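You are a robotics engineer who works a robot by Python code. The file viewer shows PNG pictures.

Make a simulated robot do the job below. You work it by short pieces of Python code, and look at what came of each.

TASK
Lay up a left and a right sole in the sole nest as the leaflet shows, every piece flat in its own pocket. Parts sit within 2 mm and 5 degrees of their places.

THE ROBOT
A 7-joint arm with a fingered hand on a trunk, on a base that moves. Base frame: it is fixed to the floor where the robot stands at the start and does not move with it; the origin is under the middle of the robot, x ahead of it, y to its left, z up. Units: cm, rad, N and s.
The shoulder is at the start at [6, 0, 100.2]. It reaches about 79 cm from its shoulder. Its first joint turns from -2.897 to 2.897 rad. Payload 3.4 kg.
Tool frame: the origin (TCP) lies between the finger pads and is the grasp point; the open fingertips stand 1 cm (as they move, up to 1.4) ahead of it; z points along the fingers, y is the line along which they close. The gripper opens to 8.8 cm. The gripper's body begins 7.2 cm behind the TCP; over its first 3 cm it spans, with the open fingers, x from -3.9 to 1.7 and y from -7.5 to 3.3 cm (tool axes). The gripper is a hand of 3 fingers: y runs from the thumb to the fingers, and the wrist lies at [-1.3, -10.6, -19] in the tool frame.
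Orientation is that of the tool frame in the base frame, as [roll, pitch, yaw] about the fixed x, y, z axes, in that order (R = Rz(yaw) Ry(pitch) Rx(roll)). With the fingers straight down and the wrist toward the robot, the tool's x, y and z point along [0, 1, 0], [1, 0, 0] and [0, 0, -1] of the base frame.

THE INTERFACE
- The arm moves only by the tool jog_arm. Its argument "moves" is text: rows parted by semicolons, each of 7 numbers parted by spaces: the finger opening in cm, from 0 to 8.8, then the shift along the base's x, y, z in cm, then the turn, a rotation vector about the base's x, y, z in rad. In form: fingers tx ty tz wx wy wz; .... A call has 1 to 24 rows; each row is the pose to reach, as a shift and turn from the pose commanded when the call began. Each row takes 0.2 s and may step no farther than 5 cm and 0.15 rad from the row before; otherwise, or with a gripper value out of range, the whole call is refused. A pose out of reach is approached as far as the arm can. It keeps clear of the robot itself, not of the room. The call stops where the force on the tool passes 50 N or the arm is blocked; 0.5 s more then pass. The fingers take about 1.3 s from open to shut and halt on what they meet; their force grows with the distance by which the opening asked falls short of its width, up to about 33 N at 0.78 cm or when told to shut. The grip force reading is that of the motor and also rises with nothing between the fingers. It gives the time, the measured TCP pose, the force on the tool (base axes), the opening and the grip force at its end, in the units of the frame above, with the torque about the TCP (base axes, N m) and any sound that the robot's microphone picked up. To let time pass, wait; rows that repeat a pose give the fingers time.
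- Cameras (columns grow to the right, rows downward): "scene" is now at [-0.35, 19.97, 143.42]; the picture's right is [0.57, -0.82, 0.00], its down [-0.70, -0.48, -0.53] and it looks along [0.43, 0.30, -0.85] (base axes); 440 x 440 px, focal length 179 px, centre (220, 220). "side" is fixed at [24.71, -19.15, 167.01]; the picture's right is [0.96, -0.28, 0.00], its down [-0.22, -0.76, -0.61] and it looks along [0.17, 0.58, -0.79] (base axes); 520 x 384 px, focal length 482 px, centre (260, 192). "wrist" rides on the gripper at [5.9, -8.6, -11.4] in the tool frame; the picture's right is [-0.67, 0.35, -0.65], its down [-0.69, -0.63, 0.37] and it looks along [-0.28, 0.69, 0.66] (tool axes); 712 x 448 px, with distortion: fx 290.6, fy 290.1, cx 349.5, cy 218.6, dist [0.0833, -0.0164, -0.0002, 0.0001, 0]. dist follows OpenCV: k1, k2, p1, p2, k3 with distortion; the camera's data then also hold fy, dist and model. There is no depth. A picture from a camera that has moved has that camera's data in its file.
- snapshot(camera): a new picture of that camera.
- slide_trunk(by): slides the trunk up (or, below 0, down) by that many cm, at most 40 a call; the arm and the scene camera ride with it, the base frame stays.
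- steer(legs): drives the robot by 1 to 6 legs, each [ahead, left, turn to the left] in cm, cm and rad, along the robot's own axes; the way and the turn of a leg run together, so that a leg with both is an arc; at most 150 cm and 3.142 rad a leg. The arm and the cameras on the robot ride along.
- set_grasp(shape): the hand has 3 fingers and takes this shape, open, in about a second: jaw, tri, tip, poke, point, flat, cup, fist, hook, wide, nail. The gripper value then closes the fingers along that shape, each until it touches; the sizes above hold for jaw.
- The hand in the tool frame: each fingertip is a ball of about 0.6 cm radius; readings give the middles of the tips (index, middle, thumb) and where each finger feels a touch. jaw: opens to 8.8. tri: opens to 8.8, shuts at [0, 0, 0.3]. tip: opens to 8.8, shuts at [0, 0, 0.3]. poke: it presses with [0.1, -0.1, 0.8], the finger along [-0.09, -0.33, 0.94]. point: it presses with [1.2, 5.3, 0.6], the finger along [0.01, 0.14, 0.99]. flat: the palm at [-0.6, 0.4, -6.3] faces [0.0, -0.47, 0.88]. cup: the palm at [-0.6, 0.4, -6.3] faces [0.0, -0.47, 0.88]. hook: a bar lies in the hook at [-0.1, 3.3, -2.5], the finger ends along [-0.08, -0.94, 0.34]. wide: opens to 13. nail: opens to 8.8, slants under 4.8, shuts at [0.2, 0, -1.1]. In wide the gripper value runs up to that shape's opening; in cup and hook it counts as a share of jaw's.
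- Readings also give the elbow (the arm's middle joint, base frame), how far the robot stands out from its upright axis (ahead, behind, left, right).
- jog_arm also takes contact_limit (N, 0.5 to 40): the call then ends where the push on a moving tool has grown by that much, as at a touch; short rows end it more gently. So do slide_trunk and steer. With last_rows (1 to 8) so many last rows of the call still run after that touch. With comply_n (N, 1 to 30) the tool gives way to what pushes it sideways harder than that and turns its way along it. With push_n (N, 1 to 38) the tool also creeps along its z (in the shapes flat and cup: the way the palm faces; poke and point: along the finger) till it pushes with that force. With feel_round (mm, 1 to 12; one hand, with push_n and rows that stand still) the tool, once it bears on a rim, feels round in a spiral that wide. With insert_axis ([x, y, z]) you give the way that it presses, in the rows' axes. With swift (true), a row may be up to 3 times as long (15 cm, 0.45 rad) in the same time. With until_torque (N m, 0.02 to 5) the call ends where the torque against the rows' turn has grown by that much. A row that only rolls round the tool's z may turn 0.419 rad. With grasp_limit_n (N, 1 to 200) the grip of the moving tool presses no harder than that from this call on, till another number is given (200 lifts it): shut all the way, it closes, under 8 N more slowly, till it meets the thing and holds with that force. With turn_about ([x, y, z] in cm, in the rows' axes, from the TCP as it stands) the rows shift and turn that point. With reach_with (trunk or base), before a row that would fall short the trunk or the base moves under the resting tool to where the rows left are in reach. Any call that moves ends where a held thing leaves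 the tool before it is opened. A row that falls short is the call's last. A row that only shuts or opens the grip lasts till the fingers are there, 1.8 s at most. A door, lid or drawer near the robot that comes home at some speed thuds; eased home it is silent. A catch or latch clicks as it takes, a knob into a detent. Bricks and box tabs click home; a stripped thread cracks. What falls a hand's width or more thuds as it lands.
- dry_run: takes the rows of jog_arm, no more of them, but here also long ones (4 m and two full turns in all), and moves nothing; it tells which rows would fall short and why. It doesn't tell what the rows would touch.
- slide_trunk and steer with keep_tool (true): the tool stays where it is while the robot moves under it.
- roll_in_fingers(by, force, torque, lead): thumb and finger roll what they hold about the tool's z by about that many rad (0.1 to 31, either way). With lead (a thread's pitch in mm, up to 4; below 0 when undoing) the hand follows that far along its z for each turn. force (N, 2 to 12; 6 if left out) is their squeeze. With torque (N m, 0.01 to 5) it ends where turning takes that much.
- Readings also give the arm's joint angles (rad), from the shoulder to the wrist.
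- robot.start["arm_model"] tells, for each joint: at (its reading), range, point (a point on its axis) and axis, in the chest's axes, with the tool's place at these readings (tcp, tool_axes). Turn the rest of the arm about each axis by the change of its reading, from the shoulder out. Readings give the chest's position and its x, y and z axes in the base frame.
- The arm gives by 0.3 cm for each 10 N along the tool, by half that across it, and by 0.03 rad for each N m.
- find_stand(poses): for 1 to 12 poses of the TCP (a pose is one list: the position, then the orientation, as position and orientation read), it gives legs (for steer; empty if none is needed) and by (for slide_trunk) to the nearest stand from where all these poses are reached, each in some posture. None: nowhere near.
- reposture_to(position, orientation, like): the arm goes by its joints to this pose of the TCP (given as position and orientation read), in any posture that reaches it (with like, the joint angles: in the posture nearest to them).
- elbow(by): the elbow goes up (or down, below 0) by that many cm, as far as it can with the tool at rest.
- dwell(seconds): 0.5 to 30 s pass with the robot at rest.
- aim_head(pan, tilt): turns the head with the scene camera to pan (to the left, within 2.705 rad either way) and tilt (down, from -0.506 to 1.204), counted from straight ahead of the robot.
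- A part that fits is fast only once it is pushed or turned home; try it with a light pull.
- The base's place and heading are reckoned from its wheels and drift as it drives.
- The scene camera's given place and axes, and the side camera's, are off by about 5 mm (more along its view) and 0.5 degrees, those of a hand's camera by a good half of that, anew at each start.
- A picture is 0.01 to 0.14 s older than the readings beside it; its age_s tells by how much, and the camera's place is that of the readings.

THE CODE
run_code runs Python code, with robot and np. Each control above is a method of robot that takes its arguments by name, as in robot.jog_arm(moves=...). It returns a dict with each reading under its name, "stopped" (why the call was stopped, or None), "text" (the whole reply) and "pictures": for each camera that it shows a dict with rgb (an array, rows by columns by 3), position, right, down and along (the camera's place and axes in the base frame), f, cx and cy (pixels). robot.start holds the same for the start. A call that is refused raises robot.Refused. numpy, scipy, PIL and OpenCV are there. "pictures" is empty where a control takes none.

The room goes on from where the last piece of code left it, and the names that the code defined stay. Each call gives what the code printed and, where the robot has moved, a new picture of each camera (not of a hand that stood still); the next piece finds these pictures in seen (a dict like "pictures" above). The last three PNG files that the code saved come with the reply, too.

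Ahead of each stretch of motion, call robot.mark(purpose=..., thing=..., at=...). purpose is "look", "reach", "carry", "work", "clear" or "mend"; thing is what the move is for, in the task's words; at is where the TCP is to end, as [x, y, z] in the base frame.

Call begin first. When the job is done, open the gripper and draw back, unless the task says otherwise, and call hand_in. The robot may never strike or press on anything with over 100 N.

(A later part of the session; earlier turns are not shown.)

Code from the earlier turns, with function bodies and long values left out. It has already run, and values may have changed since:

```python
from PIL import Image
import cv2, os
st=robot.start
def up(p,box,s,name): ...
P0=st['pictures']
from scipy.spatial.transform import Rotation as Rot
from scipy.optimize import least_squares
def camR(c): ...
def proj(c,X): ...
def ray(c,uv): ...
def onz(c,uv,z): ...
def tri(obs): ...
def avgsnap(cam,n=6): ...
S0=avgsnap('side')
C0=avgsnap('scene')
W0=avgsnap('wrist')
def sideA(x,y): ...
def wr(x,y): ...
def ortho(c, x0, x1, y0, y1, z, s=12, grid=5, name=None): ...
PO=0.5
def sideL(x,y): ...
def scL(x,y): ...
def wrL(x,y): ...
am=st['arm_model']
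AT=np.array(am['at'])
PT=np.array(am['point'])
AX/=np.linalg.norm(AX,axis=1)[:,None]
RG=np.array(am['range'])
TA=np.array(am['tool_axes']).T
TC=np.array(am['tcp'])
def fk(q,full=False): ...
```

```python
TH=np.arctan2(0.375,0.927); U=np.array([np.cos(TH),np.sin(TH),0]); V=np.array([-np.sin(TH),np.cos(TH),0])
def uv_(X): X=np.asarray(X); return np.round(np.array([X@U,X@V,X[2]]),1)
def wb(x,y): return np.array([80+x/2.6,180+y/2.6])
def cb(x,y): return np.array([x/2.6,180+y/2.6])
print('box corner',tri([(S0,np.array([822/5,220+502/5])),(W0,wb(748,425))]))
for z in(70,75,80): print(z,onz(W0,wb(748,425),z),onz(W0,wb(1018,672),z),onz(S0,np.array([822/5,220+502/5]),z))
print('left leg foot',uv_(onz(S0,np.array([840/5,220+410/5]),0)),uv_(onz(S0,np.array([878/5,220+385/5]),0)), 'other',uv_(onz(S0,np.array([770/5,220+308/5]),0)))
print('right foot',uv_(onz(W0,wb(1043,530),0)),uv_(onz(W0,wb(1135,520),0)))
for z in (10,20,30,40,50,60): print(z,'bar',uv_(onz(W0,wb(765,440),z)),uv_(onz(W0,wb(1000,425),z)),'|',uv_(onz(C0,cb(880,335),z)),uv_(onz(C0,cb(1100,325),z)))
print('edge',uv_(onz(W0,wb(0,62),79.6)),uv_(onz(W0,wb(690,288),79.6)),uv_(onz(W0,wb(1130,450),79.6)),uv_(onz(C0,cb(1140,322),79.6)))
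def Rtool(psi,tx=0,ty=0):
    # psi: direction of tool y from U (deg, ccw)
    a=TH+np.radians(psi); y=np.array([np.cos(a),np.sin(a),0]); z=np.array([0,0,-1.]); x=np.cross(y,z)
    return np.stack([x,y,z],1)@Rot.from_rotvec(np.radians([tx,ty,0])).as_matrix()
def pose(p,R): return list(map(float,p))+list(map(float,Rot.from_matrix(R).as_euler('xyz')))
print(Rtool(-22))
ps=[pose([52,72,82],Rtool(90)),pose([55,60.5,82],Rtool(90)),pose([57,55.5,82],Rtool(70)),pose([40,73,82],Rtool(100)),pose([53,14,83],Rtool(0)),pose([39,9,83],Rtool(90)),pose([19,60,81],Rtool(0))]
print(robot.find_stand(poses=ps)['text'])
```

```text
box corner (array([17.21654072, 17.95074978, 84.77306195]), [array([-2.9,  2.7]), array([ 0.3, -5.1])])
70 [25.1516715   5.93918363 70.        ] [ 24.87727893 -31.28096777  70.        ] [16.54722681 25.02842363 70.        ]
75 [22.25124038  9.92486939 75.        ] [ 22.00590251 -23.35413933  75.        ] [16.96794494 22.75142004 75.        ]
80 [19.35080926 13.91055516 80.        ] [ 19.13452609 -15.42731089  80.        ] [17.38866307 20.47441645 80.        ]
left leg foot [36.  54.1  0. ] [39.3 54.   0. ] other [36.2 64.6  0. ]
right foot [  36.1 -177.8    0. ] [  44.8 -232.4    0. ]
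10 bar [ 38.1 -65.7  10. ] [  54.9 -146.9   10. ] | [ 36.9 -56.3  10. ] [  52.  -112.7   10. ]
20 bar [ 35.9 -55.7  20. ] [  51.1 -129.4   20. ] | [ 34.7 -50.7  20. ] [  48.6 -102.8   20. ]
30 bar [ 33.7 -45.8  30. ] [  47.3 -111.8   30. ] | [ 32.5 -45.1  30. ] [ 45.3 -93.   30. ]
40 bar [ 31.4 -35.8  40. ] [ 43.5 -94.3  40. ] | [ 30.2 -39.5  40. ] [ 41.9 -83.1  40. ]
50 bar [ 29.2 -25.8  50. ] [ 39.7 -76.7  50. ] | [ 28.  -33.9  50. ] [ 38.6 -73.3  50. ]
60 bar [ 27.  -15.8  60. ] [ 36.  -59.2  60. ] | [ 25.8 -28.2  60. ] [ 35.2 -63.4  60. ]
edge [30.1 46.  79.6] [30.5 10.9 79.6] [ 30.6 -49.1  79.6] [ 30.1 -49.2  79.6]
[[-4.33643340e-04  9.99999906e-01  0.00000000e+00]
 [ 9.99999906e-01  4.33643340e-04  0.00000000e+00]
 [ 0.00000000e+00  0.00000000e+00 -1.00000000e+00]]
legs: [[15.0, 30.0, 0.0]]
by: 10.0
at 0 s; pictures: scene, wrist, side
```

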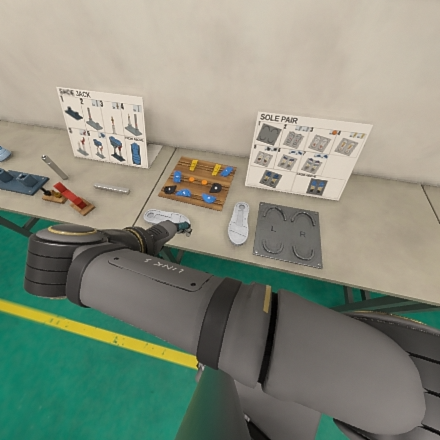

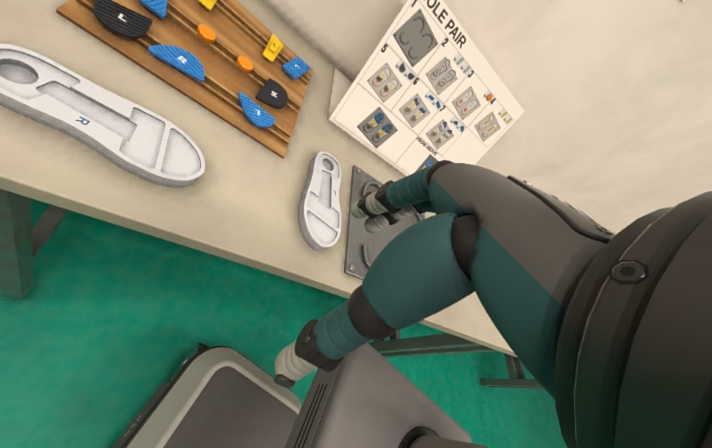

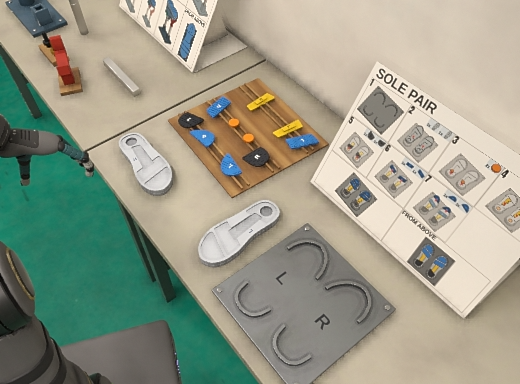

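```python
def onplane(c,uv,n,d):
    v=ray(c,uv); p=c['position']; t=(d-p@n)/(v@n); return p+v*t
for px in [(683,470),(610,696)]: print('top edge',onz(W0,wb(*px),84.8))
for yy in (18.3,19):
  for px in [(620,490),(533,696)]: print('low edge',onplane(W0,wb(*px),np.array([0,1,0.]),yy))
for px in [(303,635),(800,502),(830,510),(870,640),(908,815)]: print('side',onz(S0,np.array([px[0]/5,220+px[1]/5]),84.8))
def W(u,v,z): return u*U+v*V+np.array([0,0,z])
def ik(p,R,q0,it=60):
    q=q0.copy()
    for _ in range(it):
        pc,Rc,pts,axs=fk(q,True)
        e=np.r_[(p-pc)/20,Rot.from_matrix(R@Rc.T).as_rotvec()]
        J=np.vstack([np.cross(axs,pc-pts).T/20,axs.T])
        dq=J.T@np.linalg.solve(J@J.T+1e-3*np.eye(6),e)
        n=np.abs(dq).max()
        if n>0.3: dq*=0.3/n
        q=np.clip(q+dq,RG[:,0],RG[:,1])
        if np.linalg.norm(e)<1e-4: break
    pc,Rc=fk(q); return q,np.linalg.norm(p-pc)+20*np.linalg.norm(Rot.from_matrix(R@Rc.T).as_rotvec())
def wristd(p,R,sh): return np.linalg.norm(p+R@np.array([-1.3,-10.6,-19])-sh)
cases={'Lmid+':(48.4,19.6,90,0),'Lmid-':(48.4,19.6,-90,0),'Lpl+':(44.5,5.6,90,0),'Lpl-':(44.5,5.6,-90,0),'Rmid':(39.5,50,0,0),'Rpl':(44.5,-6.4,90,0),
'shR':(74.5,47.8,90,0),'shR t':(74.5,47.8,90,-20),'shR t+':(74.5,47.8,90,20),'shL':(73.2,35.3,83,0),'fL':(73.7,30.4,68,0),'fR':(64.8,52.8,100,0),'toeL180':(55.3,34.3,170,0),'toeRpl':(54.6,-6.4,0,0),'heelRpl':(39,-6.4,90,0)}
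for su,sv in [(16.5,22),(16.5,27),(16.5,32)]:
    print(su,sv,{k:round(wristd(W(u,v,82),Rtool(ps_,0,t),W(su,sv,100)),1) for k,(u,v,ps_,t) in cases.items()})
```

```text
top edge [12.3847329  20.72427805 84.8       ]
top edge [ 3.46786598 20.27389953 84.8       ]
low edge [13.03793826 18.3        76.14932202]
low edge [ 3.30437425 18.3        76.12348317]
low edge [12.61489408 19.         77.2865639 ]
low edge [ 3.15085123 19.         77.26144052]
side [-0.17820333 18.50191521 84.8       ]
side [17.03826081 18.50706773 84.8       ]
side [18.01783411 17.91293382 84.8       ]
side [18.57272099 12.88723552 84.8       ]
side [18.76230494  6.77014465 84.8       ]
16.5 22 {'Lmid+': np.float64(35.7), 'Lmid-': np.float64(31.7), 'Lpl+': np.float64(39.9), 'Lpl-': np.float64(27.3), 'Rmid': np.float64(29.5), 'Rpl': np.float64(48.8), 'shR': np.float64(61.2), 'shR t': np.float64(54.9), 'shR t+': np.float64(67.5), 'shL': np.float64(56.8), 'fL': np.float64(54.5), 'fR': np.float64(55.4), 'toeL180': np.float64(50.8), 'toeRpl': np.float64(40.5), 'heelRpl': np.float64(45.7)}
16.5 27 {'Lmid+': np.float64(37.8), 'Lmid-': np.float64(30.8), 'Lpl+': np.float64(43.4), 'Lpl-': np.float64(28.8), 'Rmid': np.float64(25.0), 'Rpl': np.float64(52.9), 'shR': np.float64(60.2), 'shR t': np.float64(53.7), 'shR t+': np.float64(66.5), 'shL': np.float64(56.8), 'fL': np.float64(54.9), 'fR': np.float64(53.7), 'toeL180': np.float64(49.9), 'toeRpl': np.float64(44.3), 'heelRpl': np.float64(50.0)}
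16.5 32 {'Lmid+': np.float64(40.4), 'Lmid-': np.float64(30.7), 'Lpl+': np.float64(47.2), 'Lpl-': np.float64(31.0), 'Rmid': np.float64(20.8), 'Rpl': np.float64(57.1), 'shR': np.float64(59.5), 'shR t': np.float64(53.0), 'shR t+': np.float64(65.9), 'shL': np.float64(57.2), 'fL': np.float64(55.7), 'fR': np.float64(52.5), 'toeL180': np.float64(49.5), 'toeRpl': np.float64(48.3), 'heelRpl': np.float64(54.5)}
at 0 s; pictures: none, as the robot has not moved
```

```python
for u in (74.5,80,90,100):
    r=robot.find_stand(poses=[pose(W(u,47.8,82),Rtool(90))]); print(u,r['text'].replace('\n',' '))
    if r.get('legs'):
        x=y=h=0
        for a,l,t in r['legs']:
            x+=a*np.cos(h)-l*np.sin(h); y+=a*np.sin(h)+l*np.cos(h); h+=t
        print('   ->',uv_([x,y,0]),h)
```

```text
74.5 legs: [[22.5, 30.0, 0.0]] by: 10.0
   -> [32.1 19.4  0. ] 0.0
80 legs: [[22.5, 37.5, 0.0], [0.0, 0.0, 0.262]] by: 10.0
   -> [34.9 26.3  0. ] 0.262
90 legs: [[22.5, 37.5, 0.0], [0.0, 0.0, 0.262]] by: 10.0
   -> [34.9 26.3  0. ] 0.262
100 legs: None by: None
at 0 s; pictures: scene, wrist, side
```

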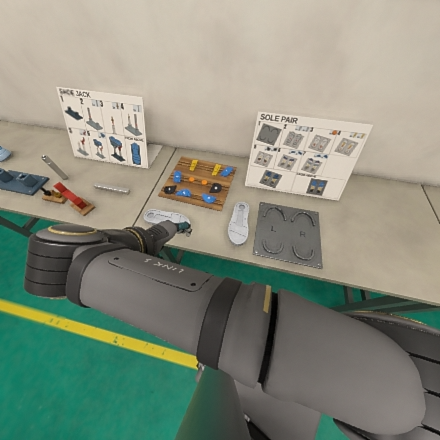

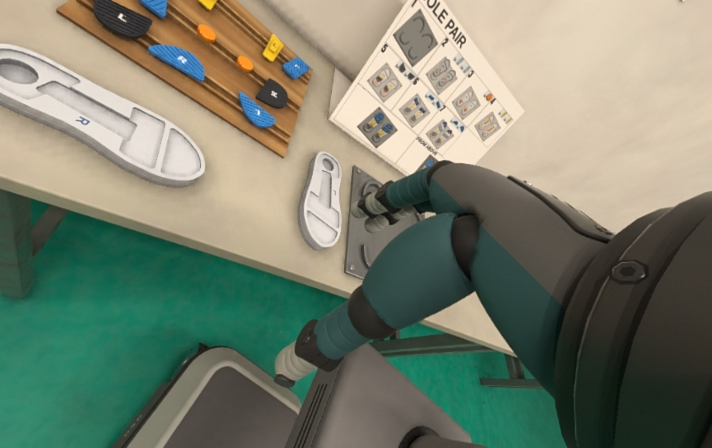

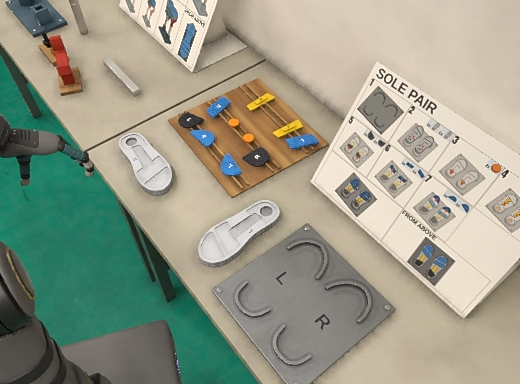

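```python
import time
d=W(9.8,26,0)-np.array([-0.22,0.17,0])
robot.mark(purpose='reach',thing='right midsole (drive to the stand at the bench)',at=[float(x) for x in W(16.3,63.6,106)])
r=robot.steer(legs=[[0,0,float(TH)],[float(d@U),float(d@V),0]])
print(r['text'])
```

```text
time_s: 3.4
position: [-9.34, 64.84, 106.0]
orientation: [3.138, 0.003, 1.967]
force: [0.0, 0.7, -0.1]
ft_torque: [-0.03, -0.01, 0.0]
finger_gap: 8.76
grasp_force: 0.0
shape: jaw
fingertips: [[0.56, 4.91, 0.17], [-0.87, 5.0, 0.31], [0.09, -5.01, 0.09]]
joint angles: [-1.7, 0.124, 0.157, 1.578, -0.637, 1.639, 1.878]
elbow: [1.07, 35.25, 125.73]
trunk travel left (down, up): [-47.5, 11.5]
robot x, y, heading: [-0.78, 27.49, 0.394]
stands out: [26.2, 27.8, 45.5, 27.2]
chest position: [-0.9, 27.67, 100.22]
chest axes: [[0.9223, 0.3865, 0.001], [-0.3865, 0.9223, -0.0012], [-0.0014, 0.0008, 1.0]]
head pan, tilt: [0.606, 1.018]
at 3 s; pictures: scene, wrist, side
```

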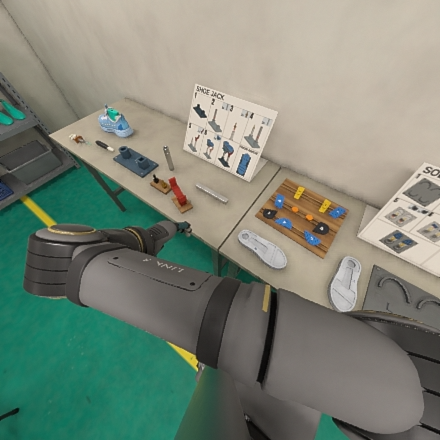

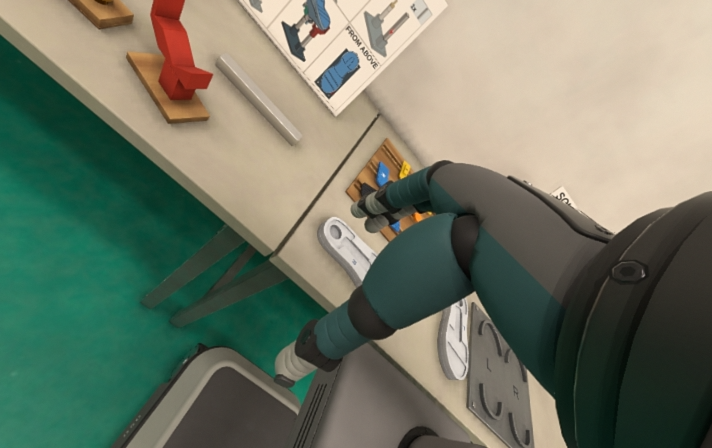

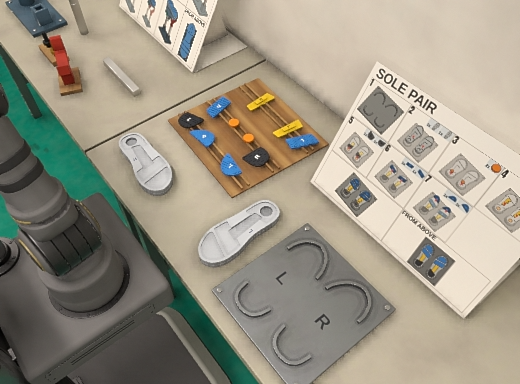

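```python
import pickle, json
LAST=r
SHOTS={'W0':dict(W0,tp=np.array(st['position']),tR=Rot.from_euler('xyz',st['orientation']).as_matrix())}
def upd(r):
    global LAST
    if 'position' in r: LAST=r
    return r
def cur(): return np.array(LAST['position'],float),Rot.from_euler('xyz',LAST['orientation']).as_matrix()
def shot(name,n=5):
    c=avgsnap('wrist',n); p,R=cur(); c['tp']=p; c['tR']=R; c['tips']=np.array(LAST['fingertips']); c['q']=np.array(LAST['joint angles']); SHOTS[name]=c; return c
def psi_of(R): return np.degrees(np.arctan2(R[:,1]@V,R[:,1]@U))
def show(r):
    p=np.array(r['position']);R=Rot.from_euler('xyz',r['orientation']).as_matrix()
    print('t',r['time_s'],'uvz',np.round([p@U,p@V,p[2]],2),'psi %.1f'%psi_of(R),'zax',np.round([R[:,2]@U,R[:,2]@V],3),'F',r['force'],'gap',r['finger_gap'],'gf',r['grasp_force'],'stop',r['stopped'])
    print('   q',r['joint angles'],'chest',r['chest position'],'tips',r['fingertips'])
    known=('time_s','position','orientation','force','ft_torque','finger_gap','grasp_force','shape','fingertips','joint angles','elbow','trunk travel','robot x','stands out','chest','head pan')
    for l in r['text'].split('\n'):
        if not l.startswith(known): print('   ',l)
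def rows_txt(poses,gs):
    p0,R0=cur(); out=[]
    for (p,R),g in zip(poses,gs):
        out.append(' '.join('%.4f'%x for x in [g,*(p-p0),*Rot.from_matrix(R@R0.T).as_rotvec()]))
    return '; '.join(out)
from scipy.interpolate import PchipInterpolator
def path(wps,step=4.2,rstep=0.135,ease=True):
    # wps: list of (p, psi, tilt_x, tilt_y) beginning with the present pose; smooth curve through them
    A=np.array([[*w[0],*w[1:]] for w in wps],float)
    seg=np.maximum(np.linalg.norm(np.diff(A[:,:3],axis=0),axis=1)/step,np.radians(np.linalg.norm(np.diff(A[:,3:],axis=0),axis=1))/rstep)
    s=np.r_[0,np.cumsum(np.maximum(seg,1e-3))]; f=PchipInterpolator(s,A) if len(A)>2 else (lambda t:A[0]+(A[1]-A[0])*(np.asarray(t)/s[-1])[:,None])
    tt=np.linspace(0,s[-1],400); B=f(tt)
    d=np.maximum(np.linalg.norm(np.diff(B[:,:3],axis=0),axis=1)/step,np.radians(np.linalg.norm(np.diff(B[:,3:],axis=0),axis=1))/rstep); L=np.r_[0,np.cumsum(d)]
    n=max(1,int(np.ceil(L[-1]+(1.0 if ease and L[-1]>1 else 0))))
    w=np.ones(n)
    if ease and n>=3: w[0]=0.6; w[-1]=0.4
    c=np.cumsum(w)/w.sum()*L[-1]
    B=f(np.interp(c,L,tt))
    return [(b[:3],Rtool(*b[3:])) for b in B]
def here(psi_near=None):
    p,R=cur(); 
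    f=lambda a:Rot.from_matrix(Rtool(*a)@R.T).as_rotvec()
    a=least_squares(f,[psi_of(R),0,0]).x
    if psi_near is not None: a[0]+=360*np.round((psi_near-a[0])/360)
    return (p,*a)
def go(wps,g,dry=False,psi_near=None,step=4.2,rstep=0.135,g0=None,**kw):
    ps=path([here(psi_near)]+wps,step,rstep); res=None
    for i in range(0,len(ps),24):
        ch=ps[i:i+24]; gs=[g]*len(ch)
        if dry:
            print(len(ps),robot.dry_run(moves=rows_txt(ps[::max(1,int(np.ceil(len(ps)/23)))]+[ps[-1]],[g]*24))['text']); return
        res=upd(robot.jog_arm(moves=rows_txt(ch,gs),**kw))
        if res['stopped']: break
    show(res); return res
def mark(purpose,thing,p): robot.mark(purpose=purpose,thing=thing,at=[round(float(x),2) for x in p])
W1=shot('W1')
mark('look','the parts and the sole nest (head only)',cur()[0])
r=upd(robot.aim_head(pan=-0.4,tilt=0.95))
C1=avgsnap('scene'); S1=avgsnap('side')
print(here())
go([(W(33,54,101),0,0,0),(W(39.5,50,93),0,0,0)],8.8,dry=True)
def orthoT(c,u0,u1,v0,v1,z,s=12,grid=5,name=None,gain=1.0):
    H=int((u1-u0)*s);Wd=int((v1-v0)*s)
    us=u1-(np.arange(H)+.5)/s; vs=v1-(np.arange(Wd)+.5)/s
    X=us[:,None,None]*U+vs[None,:,None]*V+np.array([0,0,z])
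    uv=proj(c,X).astype(np.float32)
    q=(X-c['position'])@camR(c).T
    bad=(q[...,2]<=0)|(np.hypot(q[...,0],q[...,1])/np.maximum(q[...,2],1e-6)>1.75); uv[bad]=-100
    im=cv2.remap(np.asarray(c['rgb'],np.float32),uv[...,0]-PO,uv[...,1]-PO,cv2.INTER_CUBIC)*gain
    im=np.clip(im,0,255).astype(np.uint8).copy()
    if grid:
        for x in np.arange(np.ceil(u0/grid)*grid,u1,grid):
            rr=int((u1-x)*s); cv2.putText(im,'%g'%x,(2,rr+4),0,0.45,(255,0,0),1)
            for y in np.arange(np.ceil(v0/grid)*grid,v1,grid):
                cv2.drawMarker(im,(int((v1-y)*s),rr),(255,0,0),cv2.MARKER_CROSS,6,1)
        for y in np.arange(np.ceil(v0/grid)*grid,v1,grid):
            cv2.putText(im,'%g'%y,(int((v1-y)*s)-6,12),0,0.45,(255,0,0),1)
    if name: Image.fromarray(im).save(name)
    return im
orthoT(C1,28,82,-16,64,81.5,s=15,name='a.png'); orthoT(S1,28,82,-16,64,81.5,s=15,name='b.png');orthoT(W1,28,82,-16,64,81.5,s=15,name='c.png');
```

```text
(array([ -9.34,  64.82, 106.  ]), np.float64(0.6762611352523211), np.float64(-0.20584280774113128), np.float64(-0.1718882635755977))
9 every row is in reach
fingertips at the last pose, as now bent (base frame): [[22.3, 63.4, 92.8], [22.9, 62.2, 92.7], [13.3, 59.2, 93.0]]
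at 5 s; pictures: scene, wrist, side, a.png, b.png, c.png
```

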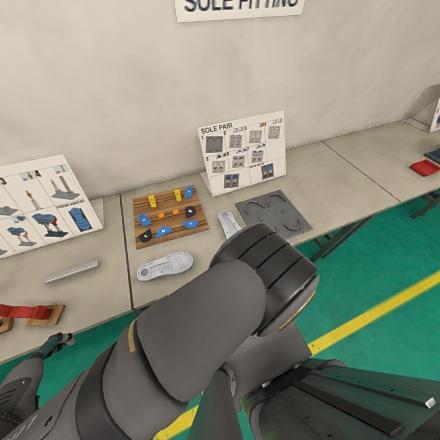

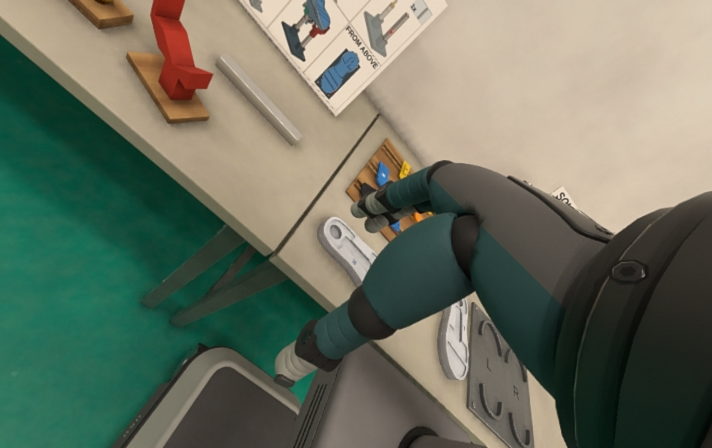

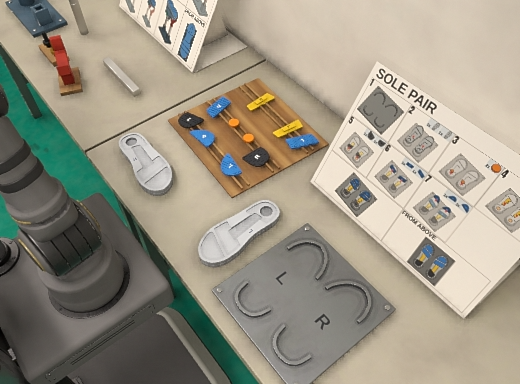

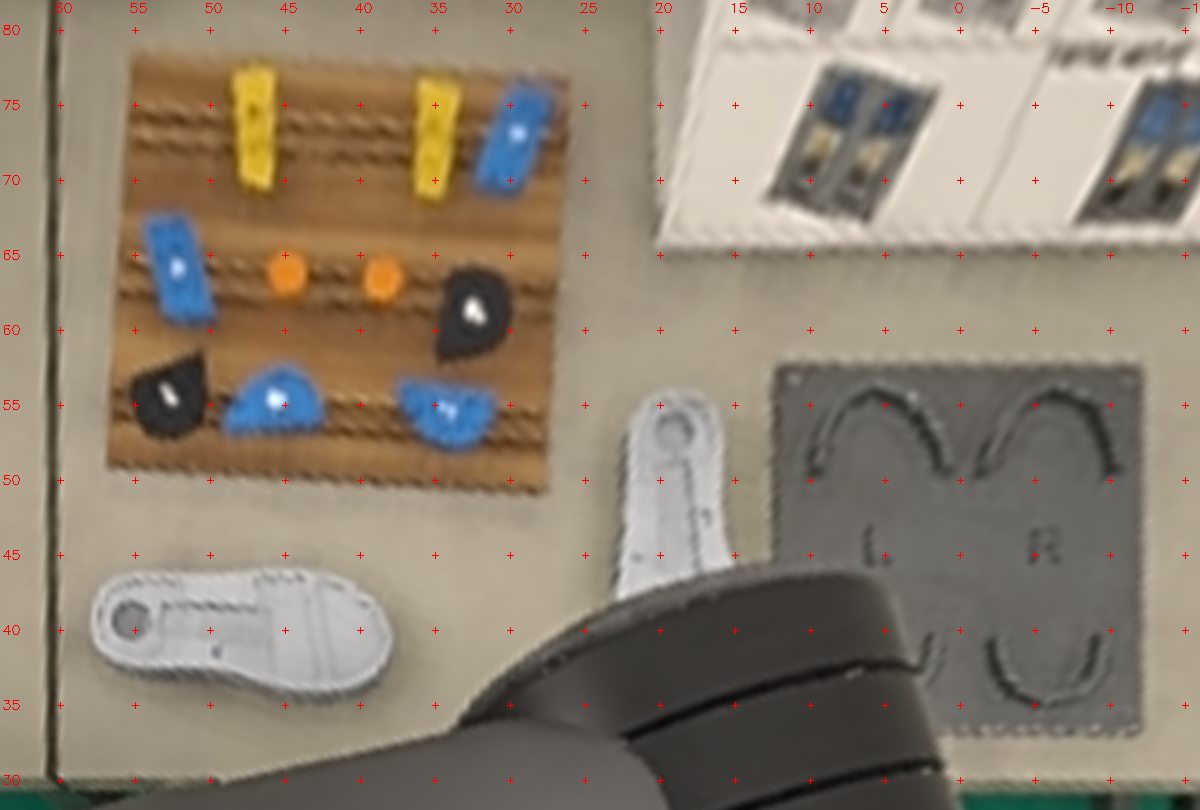

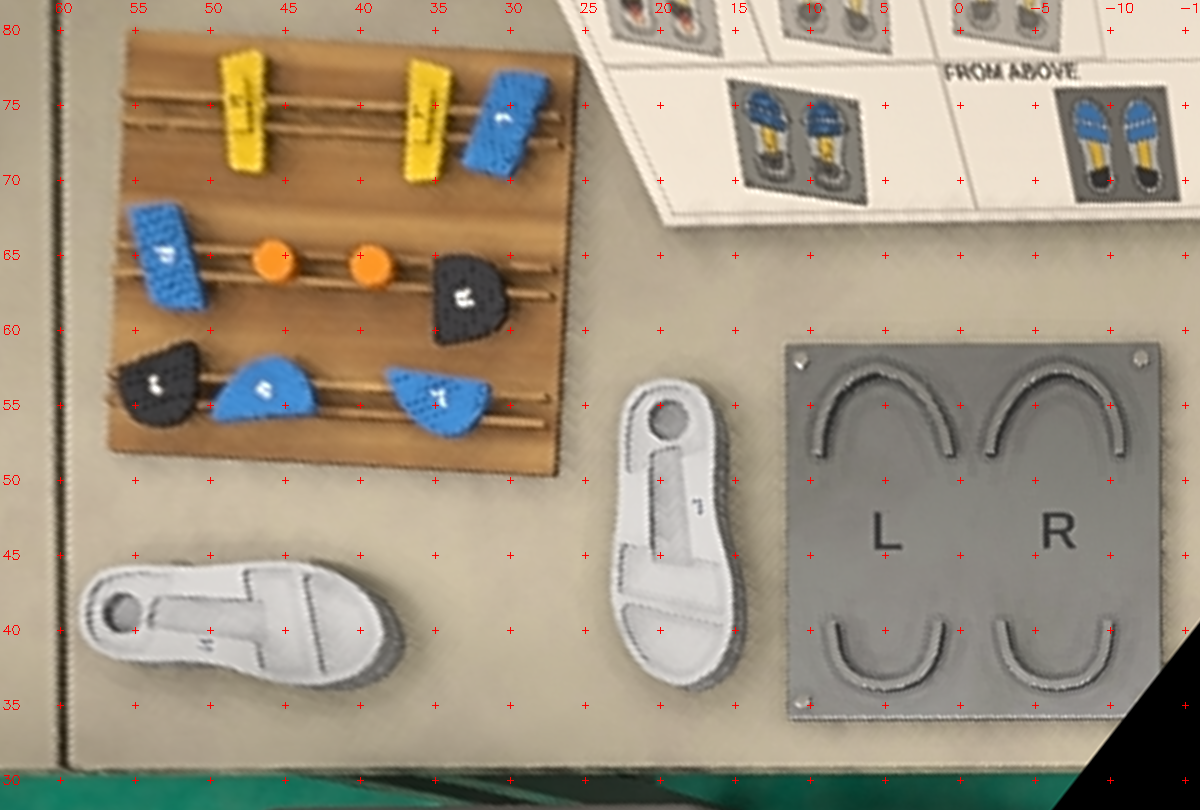

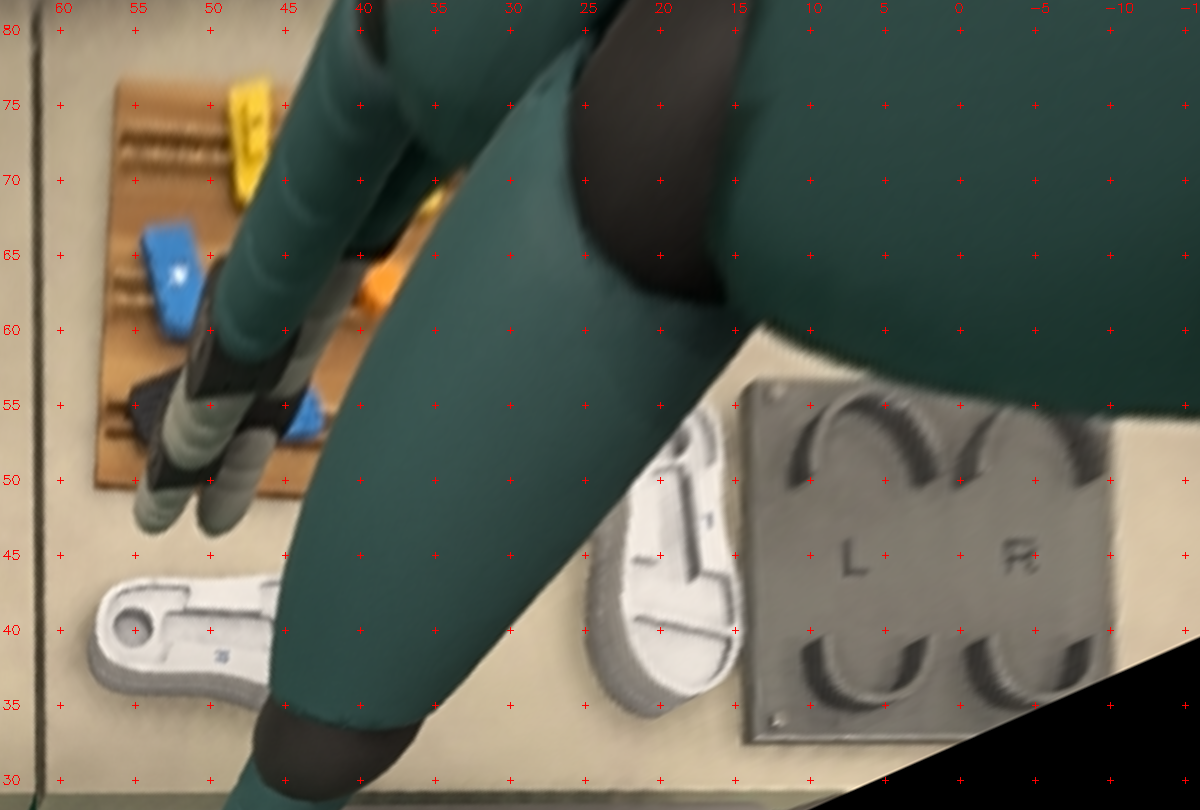

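```python
mark('reach','right midsole',W(40.3,49.7,90))
r=go([(W(32,55,100),0,0,0),(W(40.3,49.7,90),0,0,0)],8.8)
c=shot('Rh')
up(c,(0,0,712,448),2,'a.png'); orthoT(c,32,82,30,64,81.5,s=24,name='b.png');
```

```text
t 8.3 uvz [40.38 49.47 90.06] psi 0.2 zax [ 0.002 -0.003] F [0.8, -1.0, 0.6] gap 8.76 gf 0.0 stop None
   q [-1.227, -0.117, -0.223, 2.386, -0.934, 0.724, 1.686] chest [-0.86, 27.63, 100.22] tips [[0.56, 4.91, 0.17], [-0.87, 5.0, 0.31], [0.09, -5.01, 0.09]]
    joints allow a turn about the tool's z of: [2.967, -3.142]
at 8 s; pictures: scene, wrist, side, a.png, b.png
```

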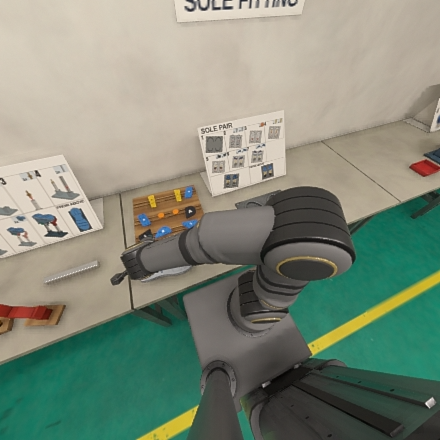

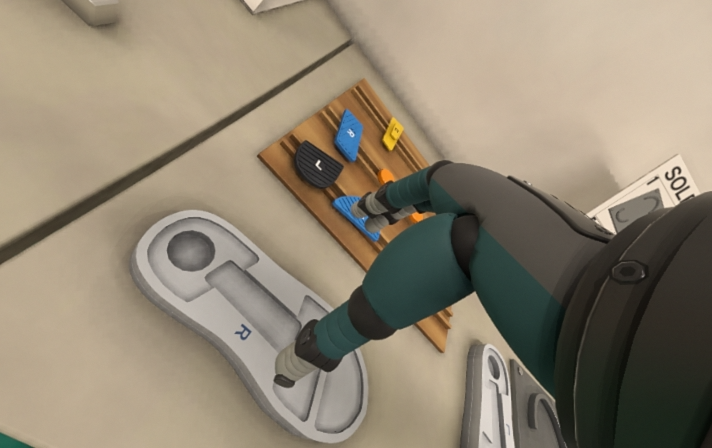

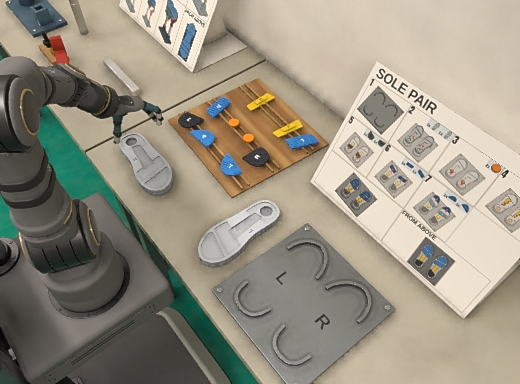

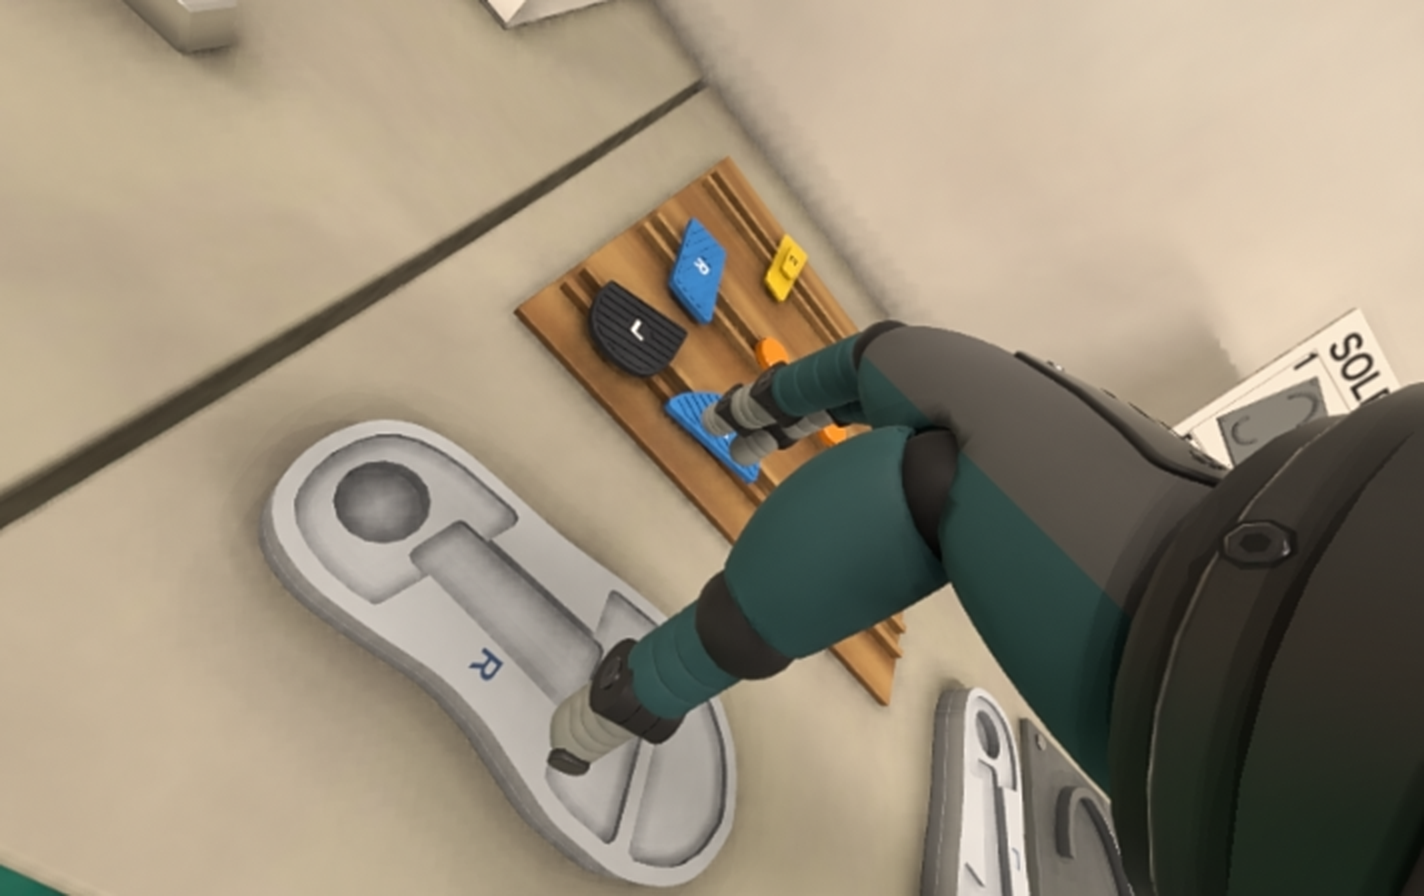

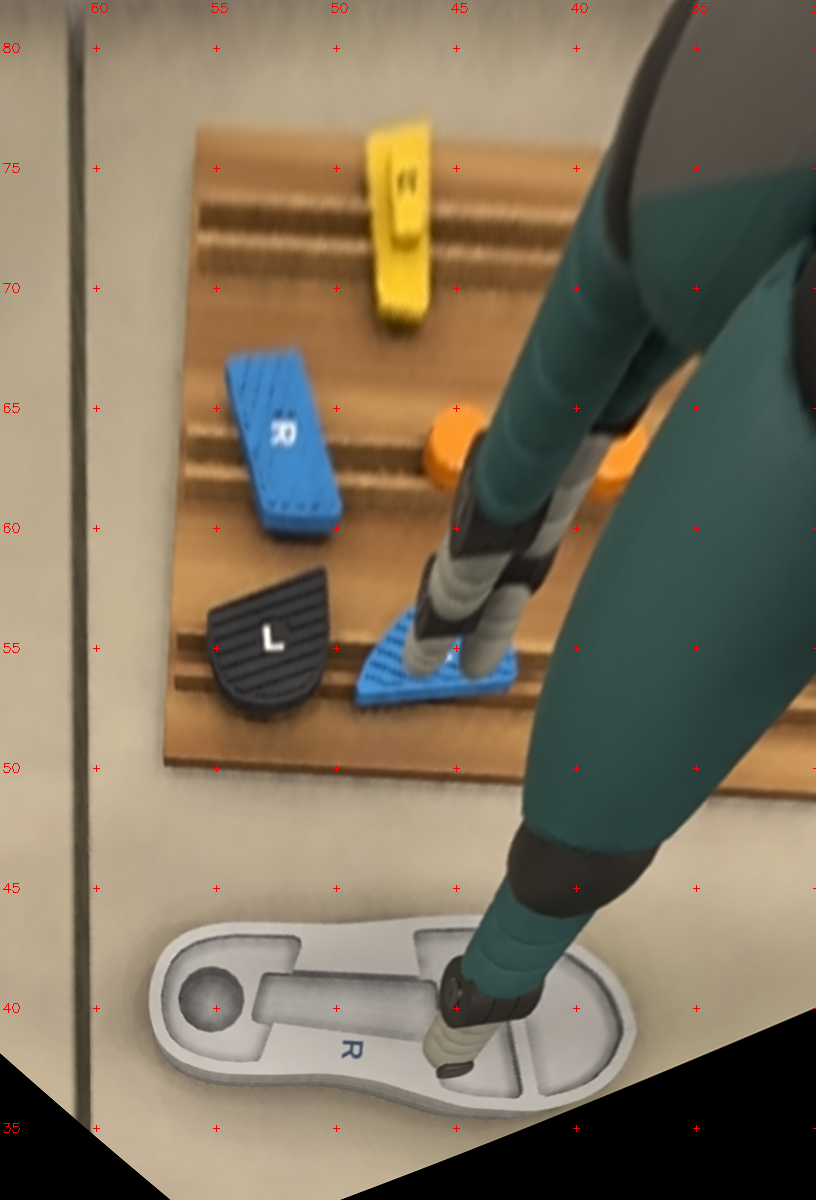

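```python
def zoom(c,box,s,name,ticks=10,pts=None,gain=1.0,gamma=1.0,lines=None):
    x0,y0,x1,y1=box
    a=np.asarray(c['rgb'],np.float32)[y0:y1,x0:x1]*gain
    a=255*(np.clip(a,0,255)/255)**gamma
    im=np.clip(cv2.resize(a,None,fx=s,fy=s,interpolation=cv2.INTER_CUBIC),0,255).astype(np.uint8).copy()
    if ticks:
        for x in range(int(np.ceil(x0/ticks)*ticks),x1,ticks):
            cv2.line(im,(int((x-x0)*s),0),(int((x-x0)*s),6),(255,0,0),1)
            if x%(2*ticks)==0: cv2.putText(im,str(x),(int((x-x0)*s)-12,20),0,0.42,(255,0,0),1)
        for y in range(int(np.ceil(y0/ticks)*ticks),y1,ticks):
            cv2.line(im,(0,int((y-y0)*s)),(6,int((y-y0)*s)),(255,0,0),1)
            if y%(2*ticks)==0: cv2.putText(im,str(y),(8,int((y-y0)*s)+4),0,0.42,(255,0,0),1)
    for P,col in (pts or []):
        for p in np.reshape(P,(-1,2)):
            if np.all(np.isfinite(p)) and np.abs(p).max()<3000: cv2.circle(im,(int((p[0]-x0)*s*16-8),int((p[1]-y0)*s*16-8)),20,col,-1,cv2.LINE_AA,4)
    for P,col in (lines or []):
        P=np.reshape(P,(-1,2)); Q=np.clip((P-[x0,y0])*s-0.5,-5000,5000)
        cv2.polylines(im,[(Q*16).astype(np.int32)],False,col,1,cv2.LINE_AA,4)
    if name: Image.fromarray(im).save(name)
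    return im
c=SHOTS['Rh']
zoom(c,(120,195,380,448),5,'a.png'); zoom(c,(250,70,430,250),7,'b.png',gamma=0.8); zoom(SHOTS['W0'],(0,35,220,200),6,'c.png');
# nominal mount
for k,c in SHOTS.items():
    print(k,np.round(c['tR'].T@(c['position']-c['tp']),2),np.round(camR(c)@c['tR'],4).tolist())
```

```text
W0 [  5.79  -8.57 -11.28] [[-0.6701, 0.3491, -0.655], [-0.6861, -0.6282, 0.3671], [-0.2833, 0.6954, 0.6604]]
W1 [  5.72  -8.55 -11.33] [[-0.6708, 0.3486, -0.6546], [-0.6848, -0.6299, 0.3663], [-0.2847, 0.694, 0.6613]]
Rh [  5.81  -8.47 -11.42] [[-0.6703, 0.3486, -0.6552], [-0.6857, -0.6285, 0.3672], [-0.2838, 0.6954, 0.6603]]
at 8 s; pictures: a.png, b.png, c.png
```

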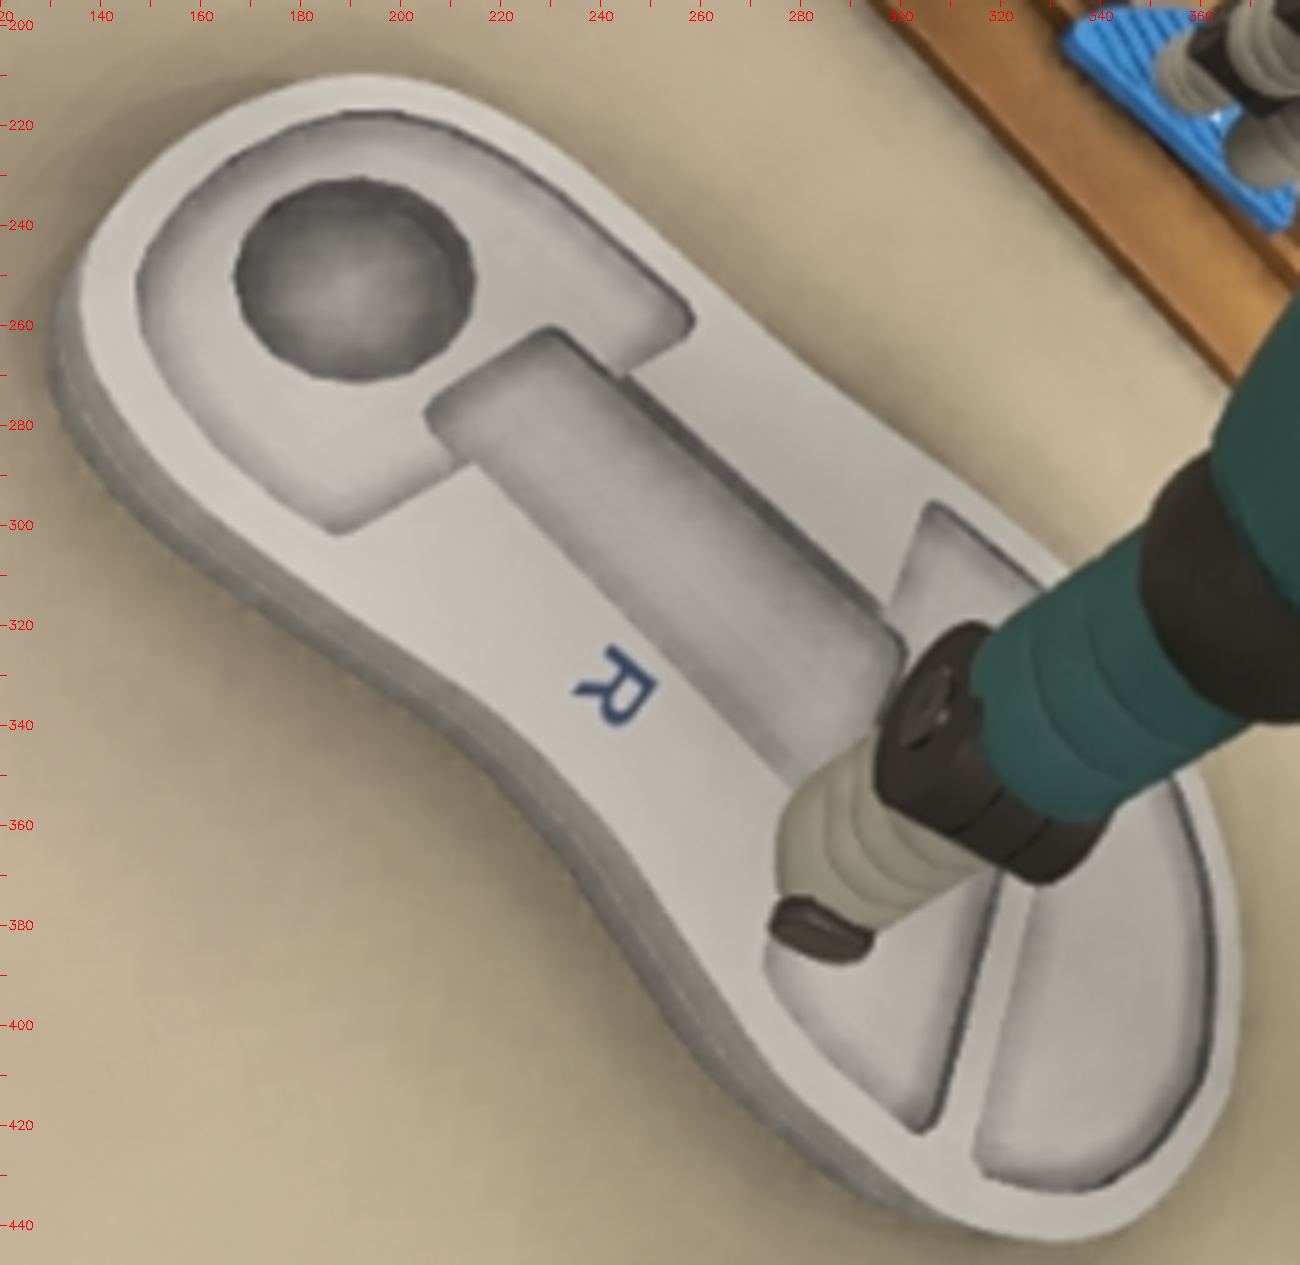

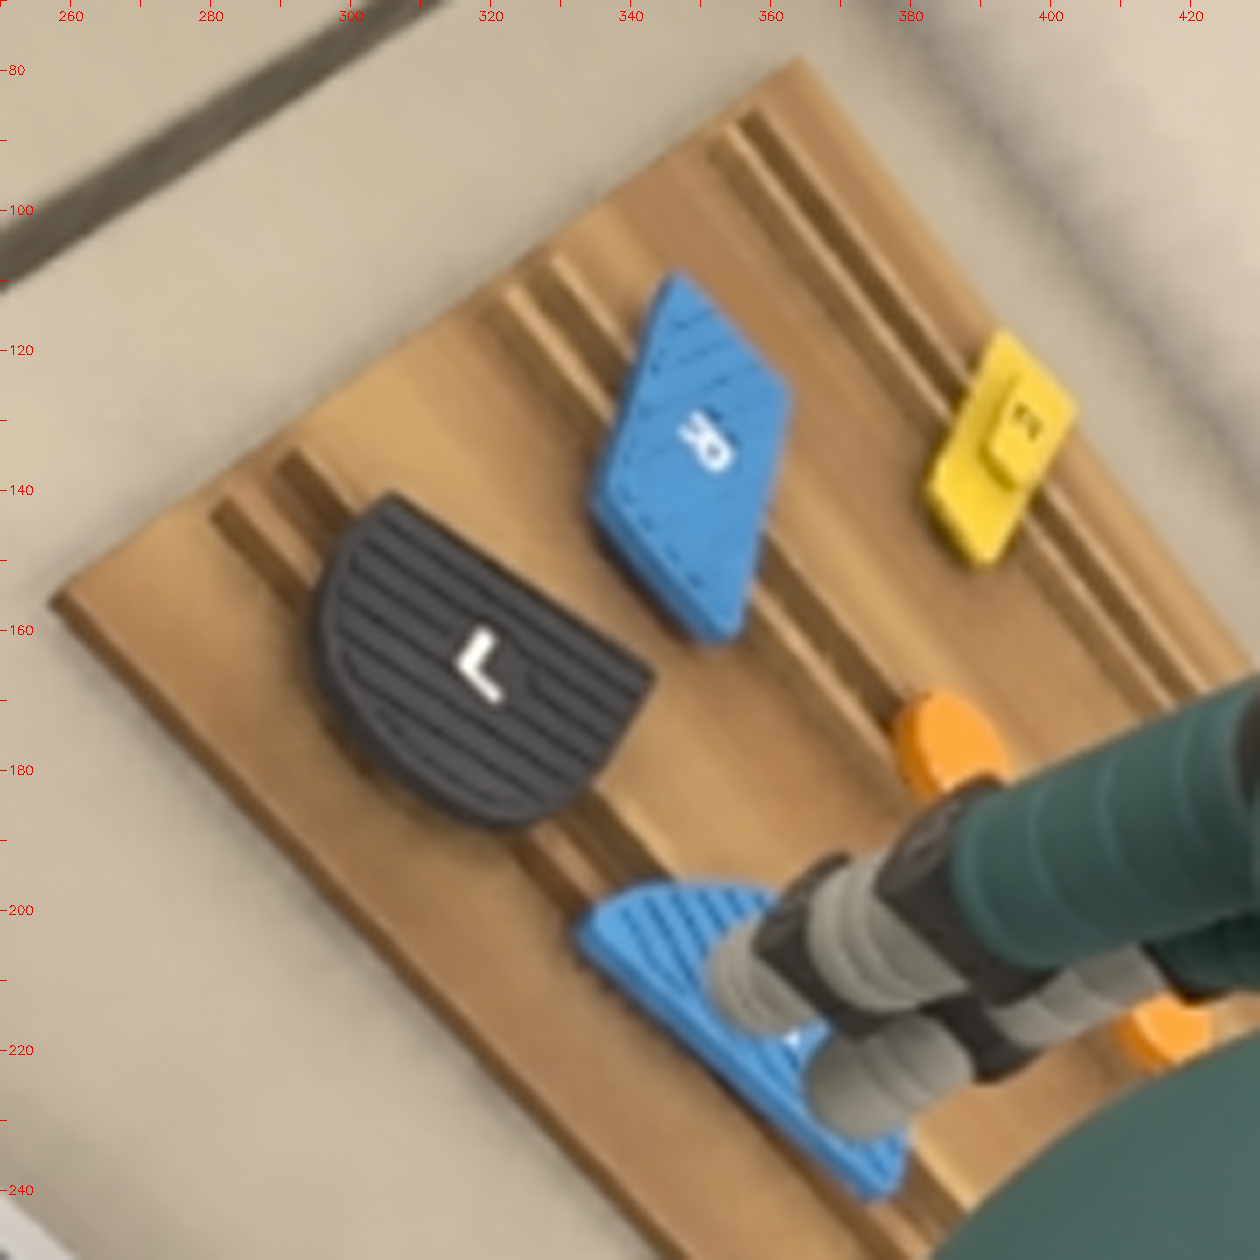

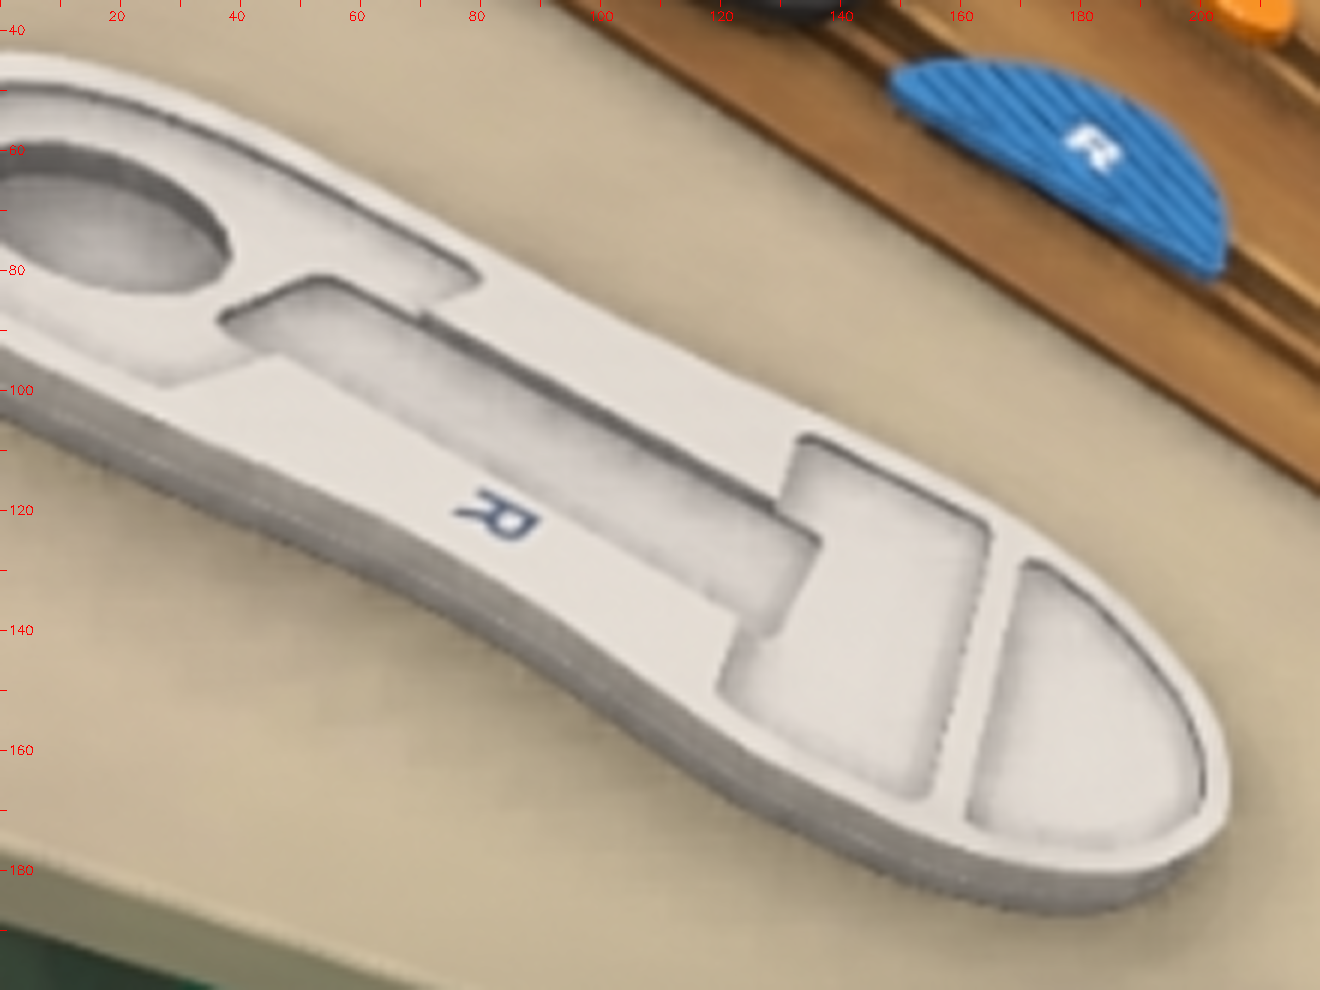

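```python
mark('reach','right midsole',W(40.6,49.6,84.2))
r=go([(W(40.6,49.6,84.2),0,0,0)],7.8)
c=shot('Rh2')
print(np.round(c['tR'].T@(c['position']-c['tp']),2),np.round(camR(c)@c['tR'],4).tolist())
tp=proj(c,c['tp']+c['tips']@c['tR'].T)
zoom(c,(60,100,420,448),3.6,'a.png',pts=[(tp,(255,0,0))]); orthoT(c,32,82,30,64,81.0,s=24,name='b.png');
```

```text
t 9.3 uvz [40.89 49.81 84.18] psi -0.3 zax [-0.001  0.003] F [0.3, -0.1, 0.5] gap 7.78 gf 0.0 stop None
   q [-1.203, 0.072, -0.215, 2.421, -1.134, 0.574, 1.97] chest [-0.86, 27.63, 100.22] tips [[0.46, 3.75, 0.56], [-0.86, 4.11, 0.36], [0.0, -3.39, 0.51]]
    joints allow a turn about the tool's z of: [2.967, -0.698]
[  5.47  -8.63 -11.59] [[-0.6709, 0.3492, -0.6542], [-0.6853, -0.6291, 0.3669], [-0.2834, 0.6945, 0.6613]]
at 9 s; pictures: scene, wrist, side, a.png, b.png
```

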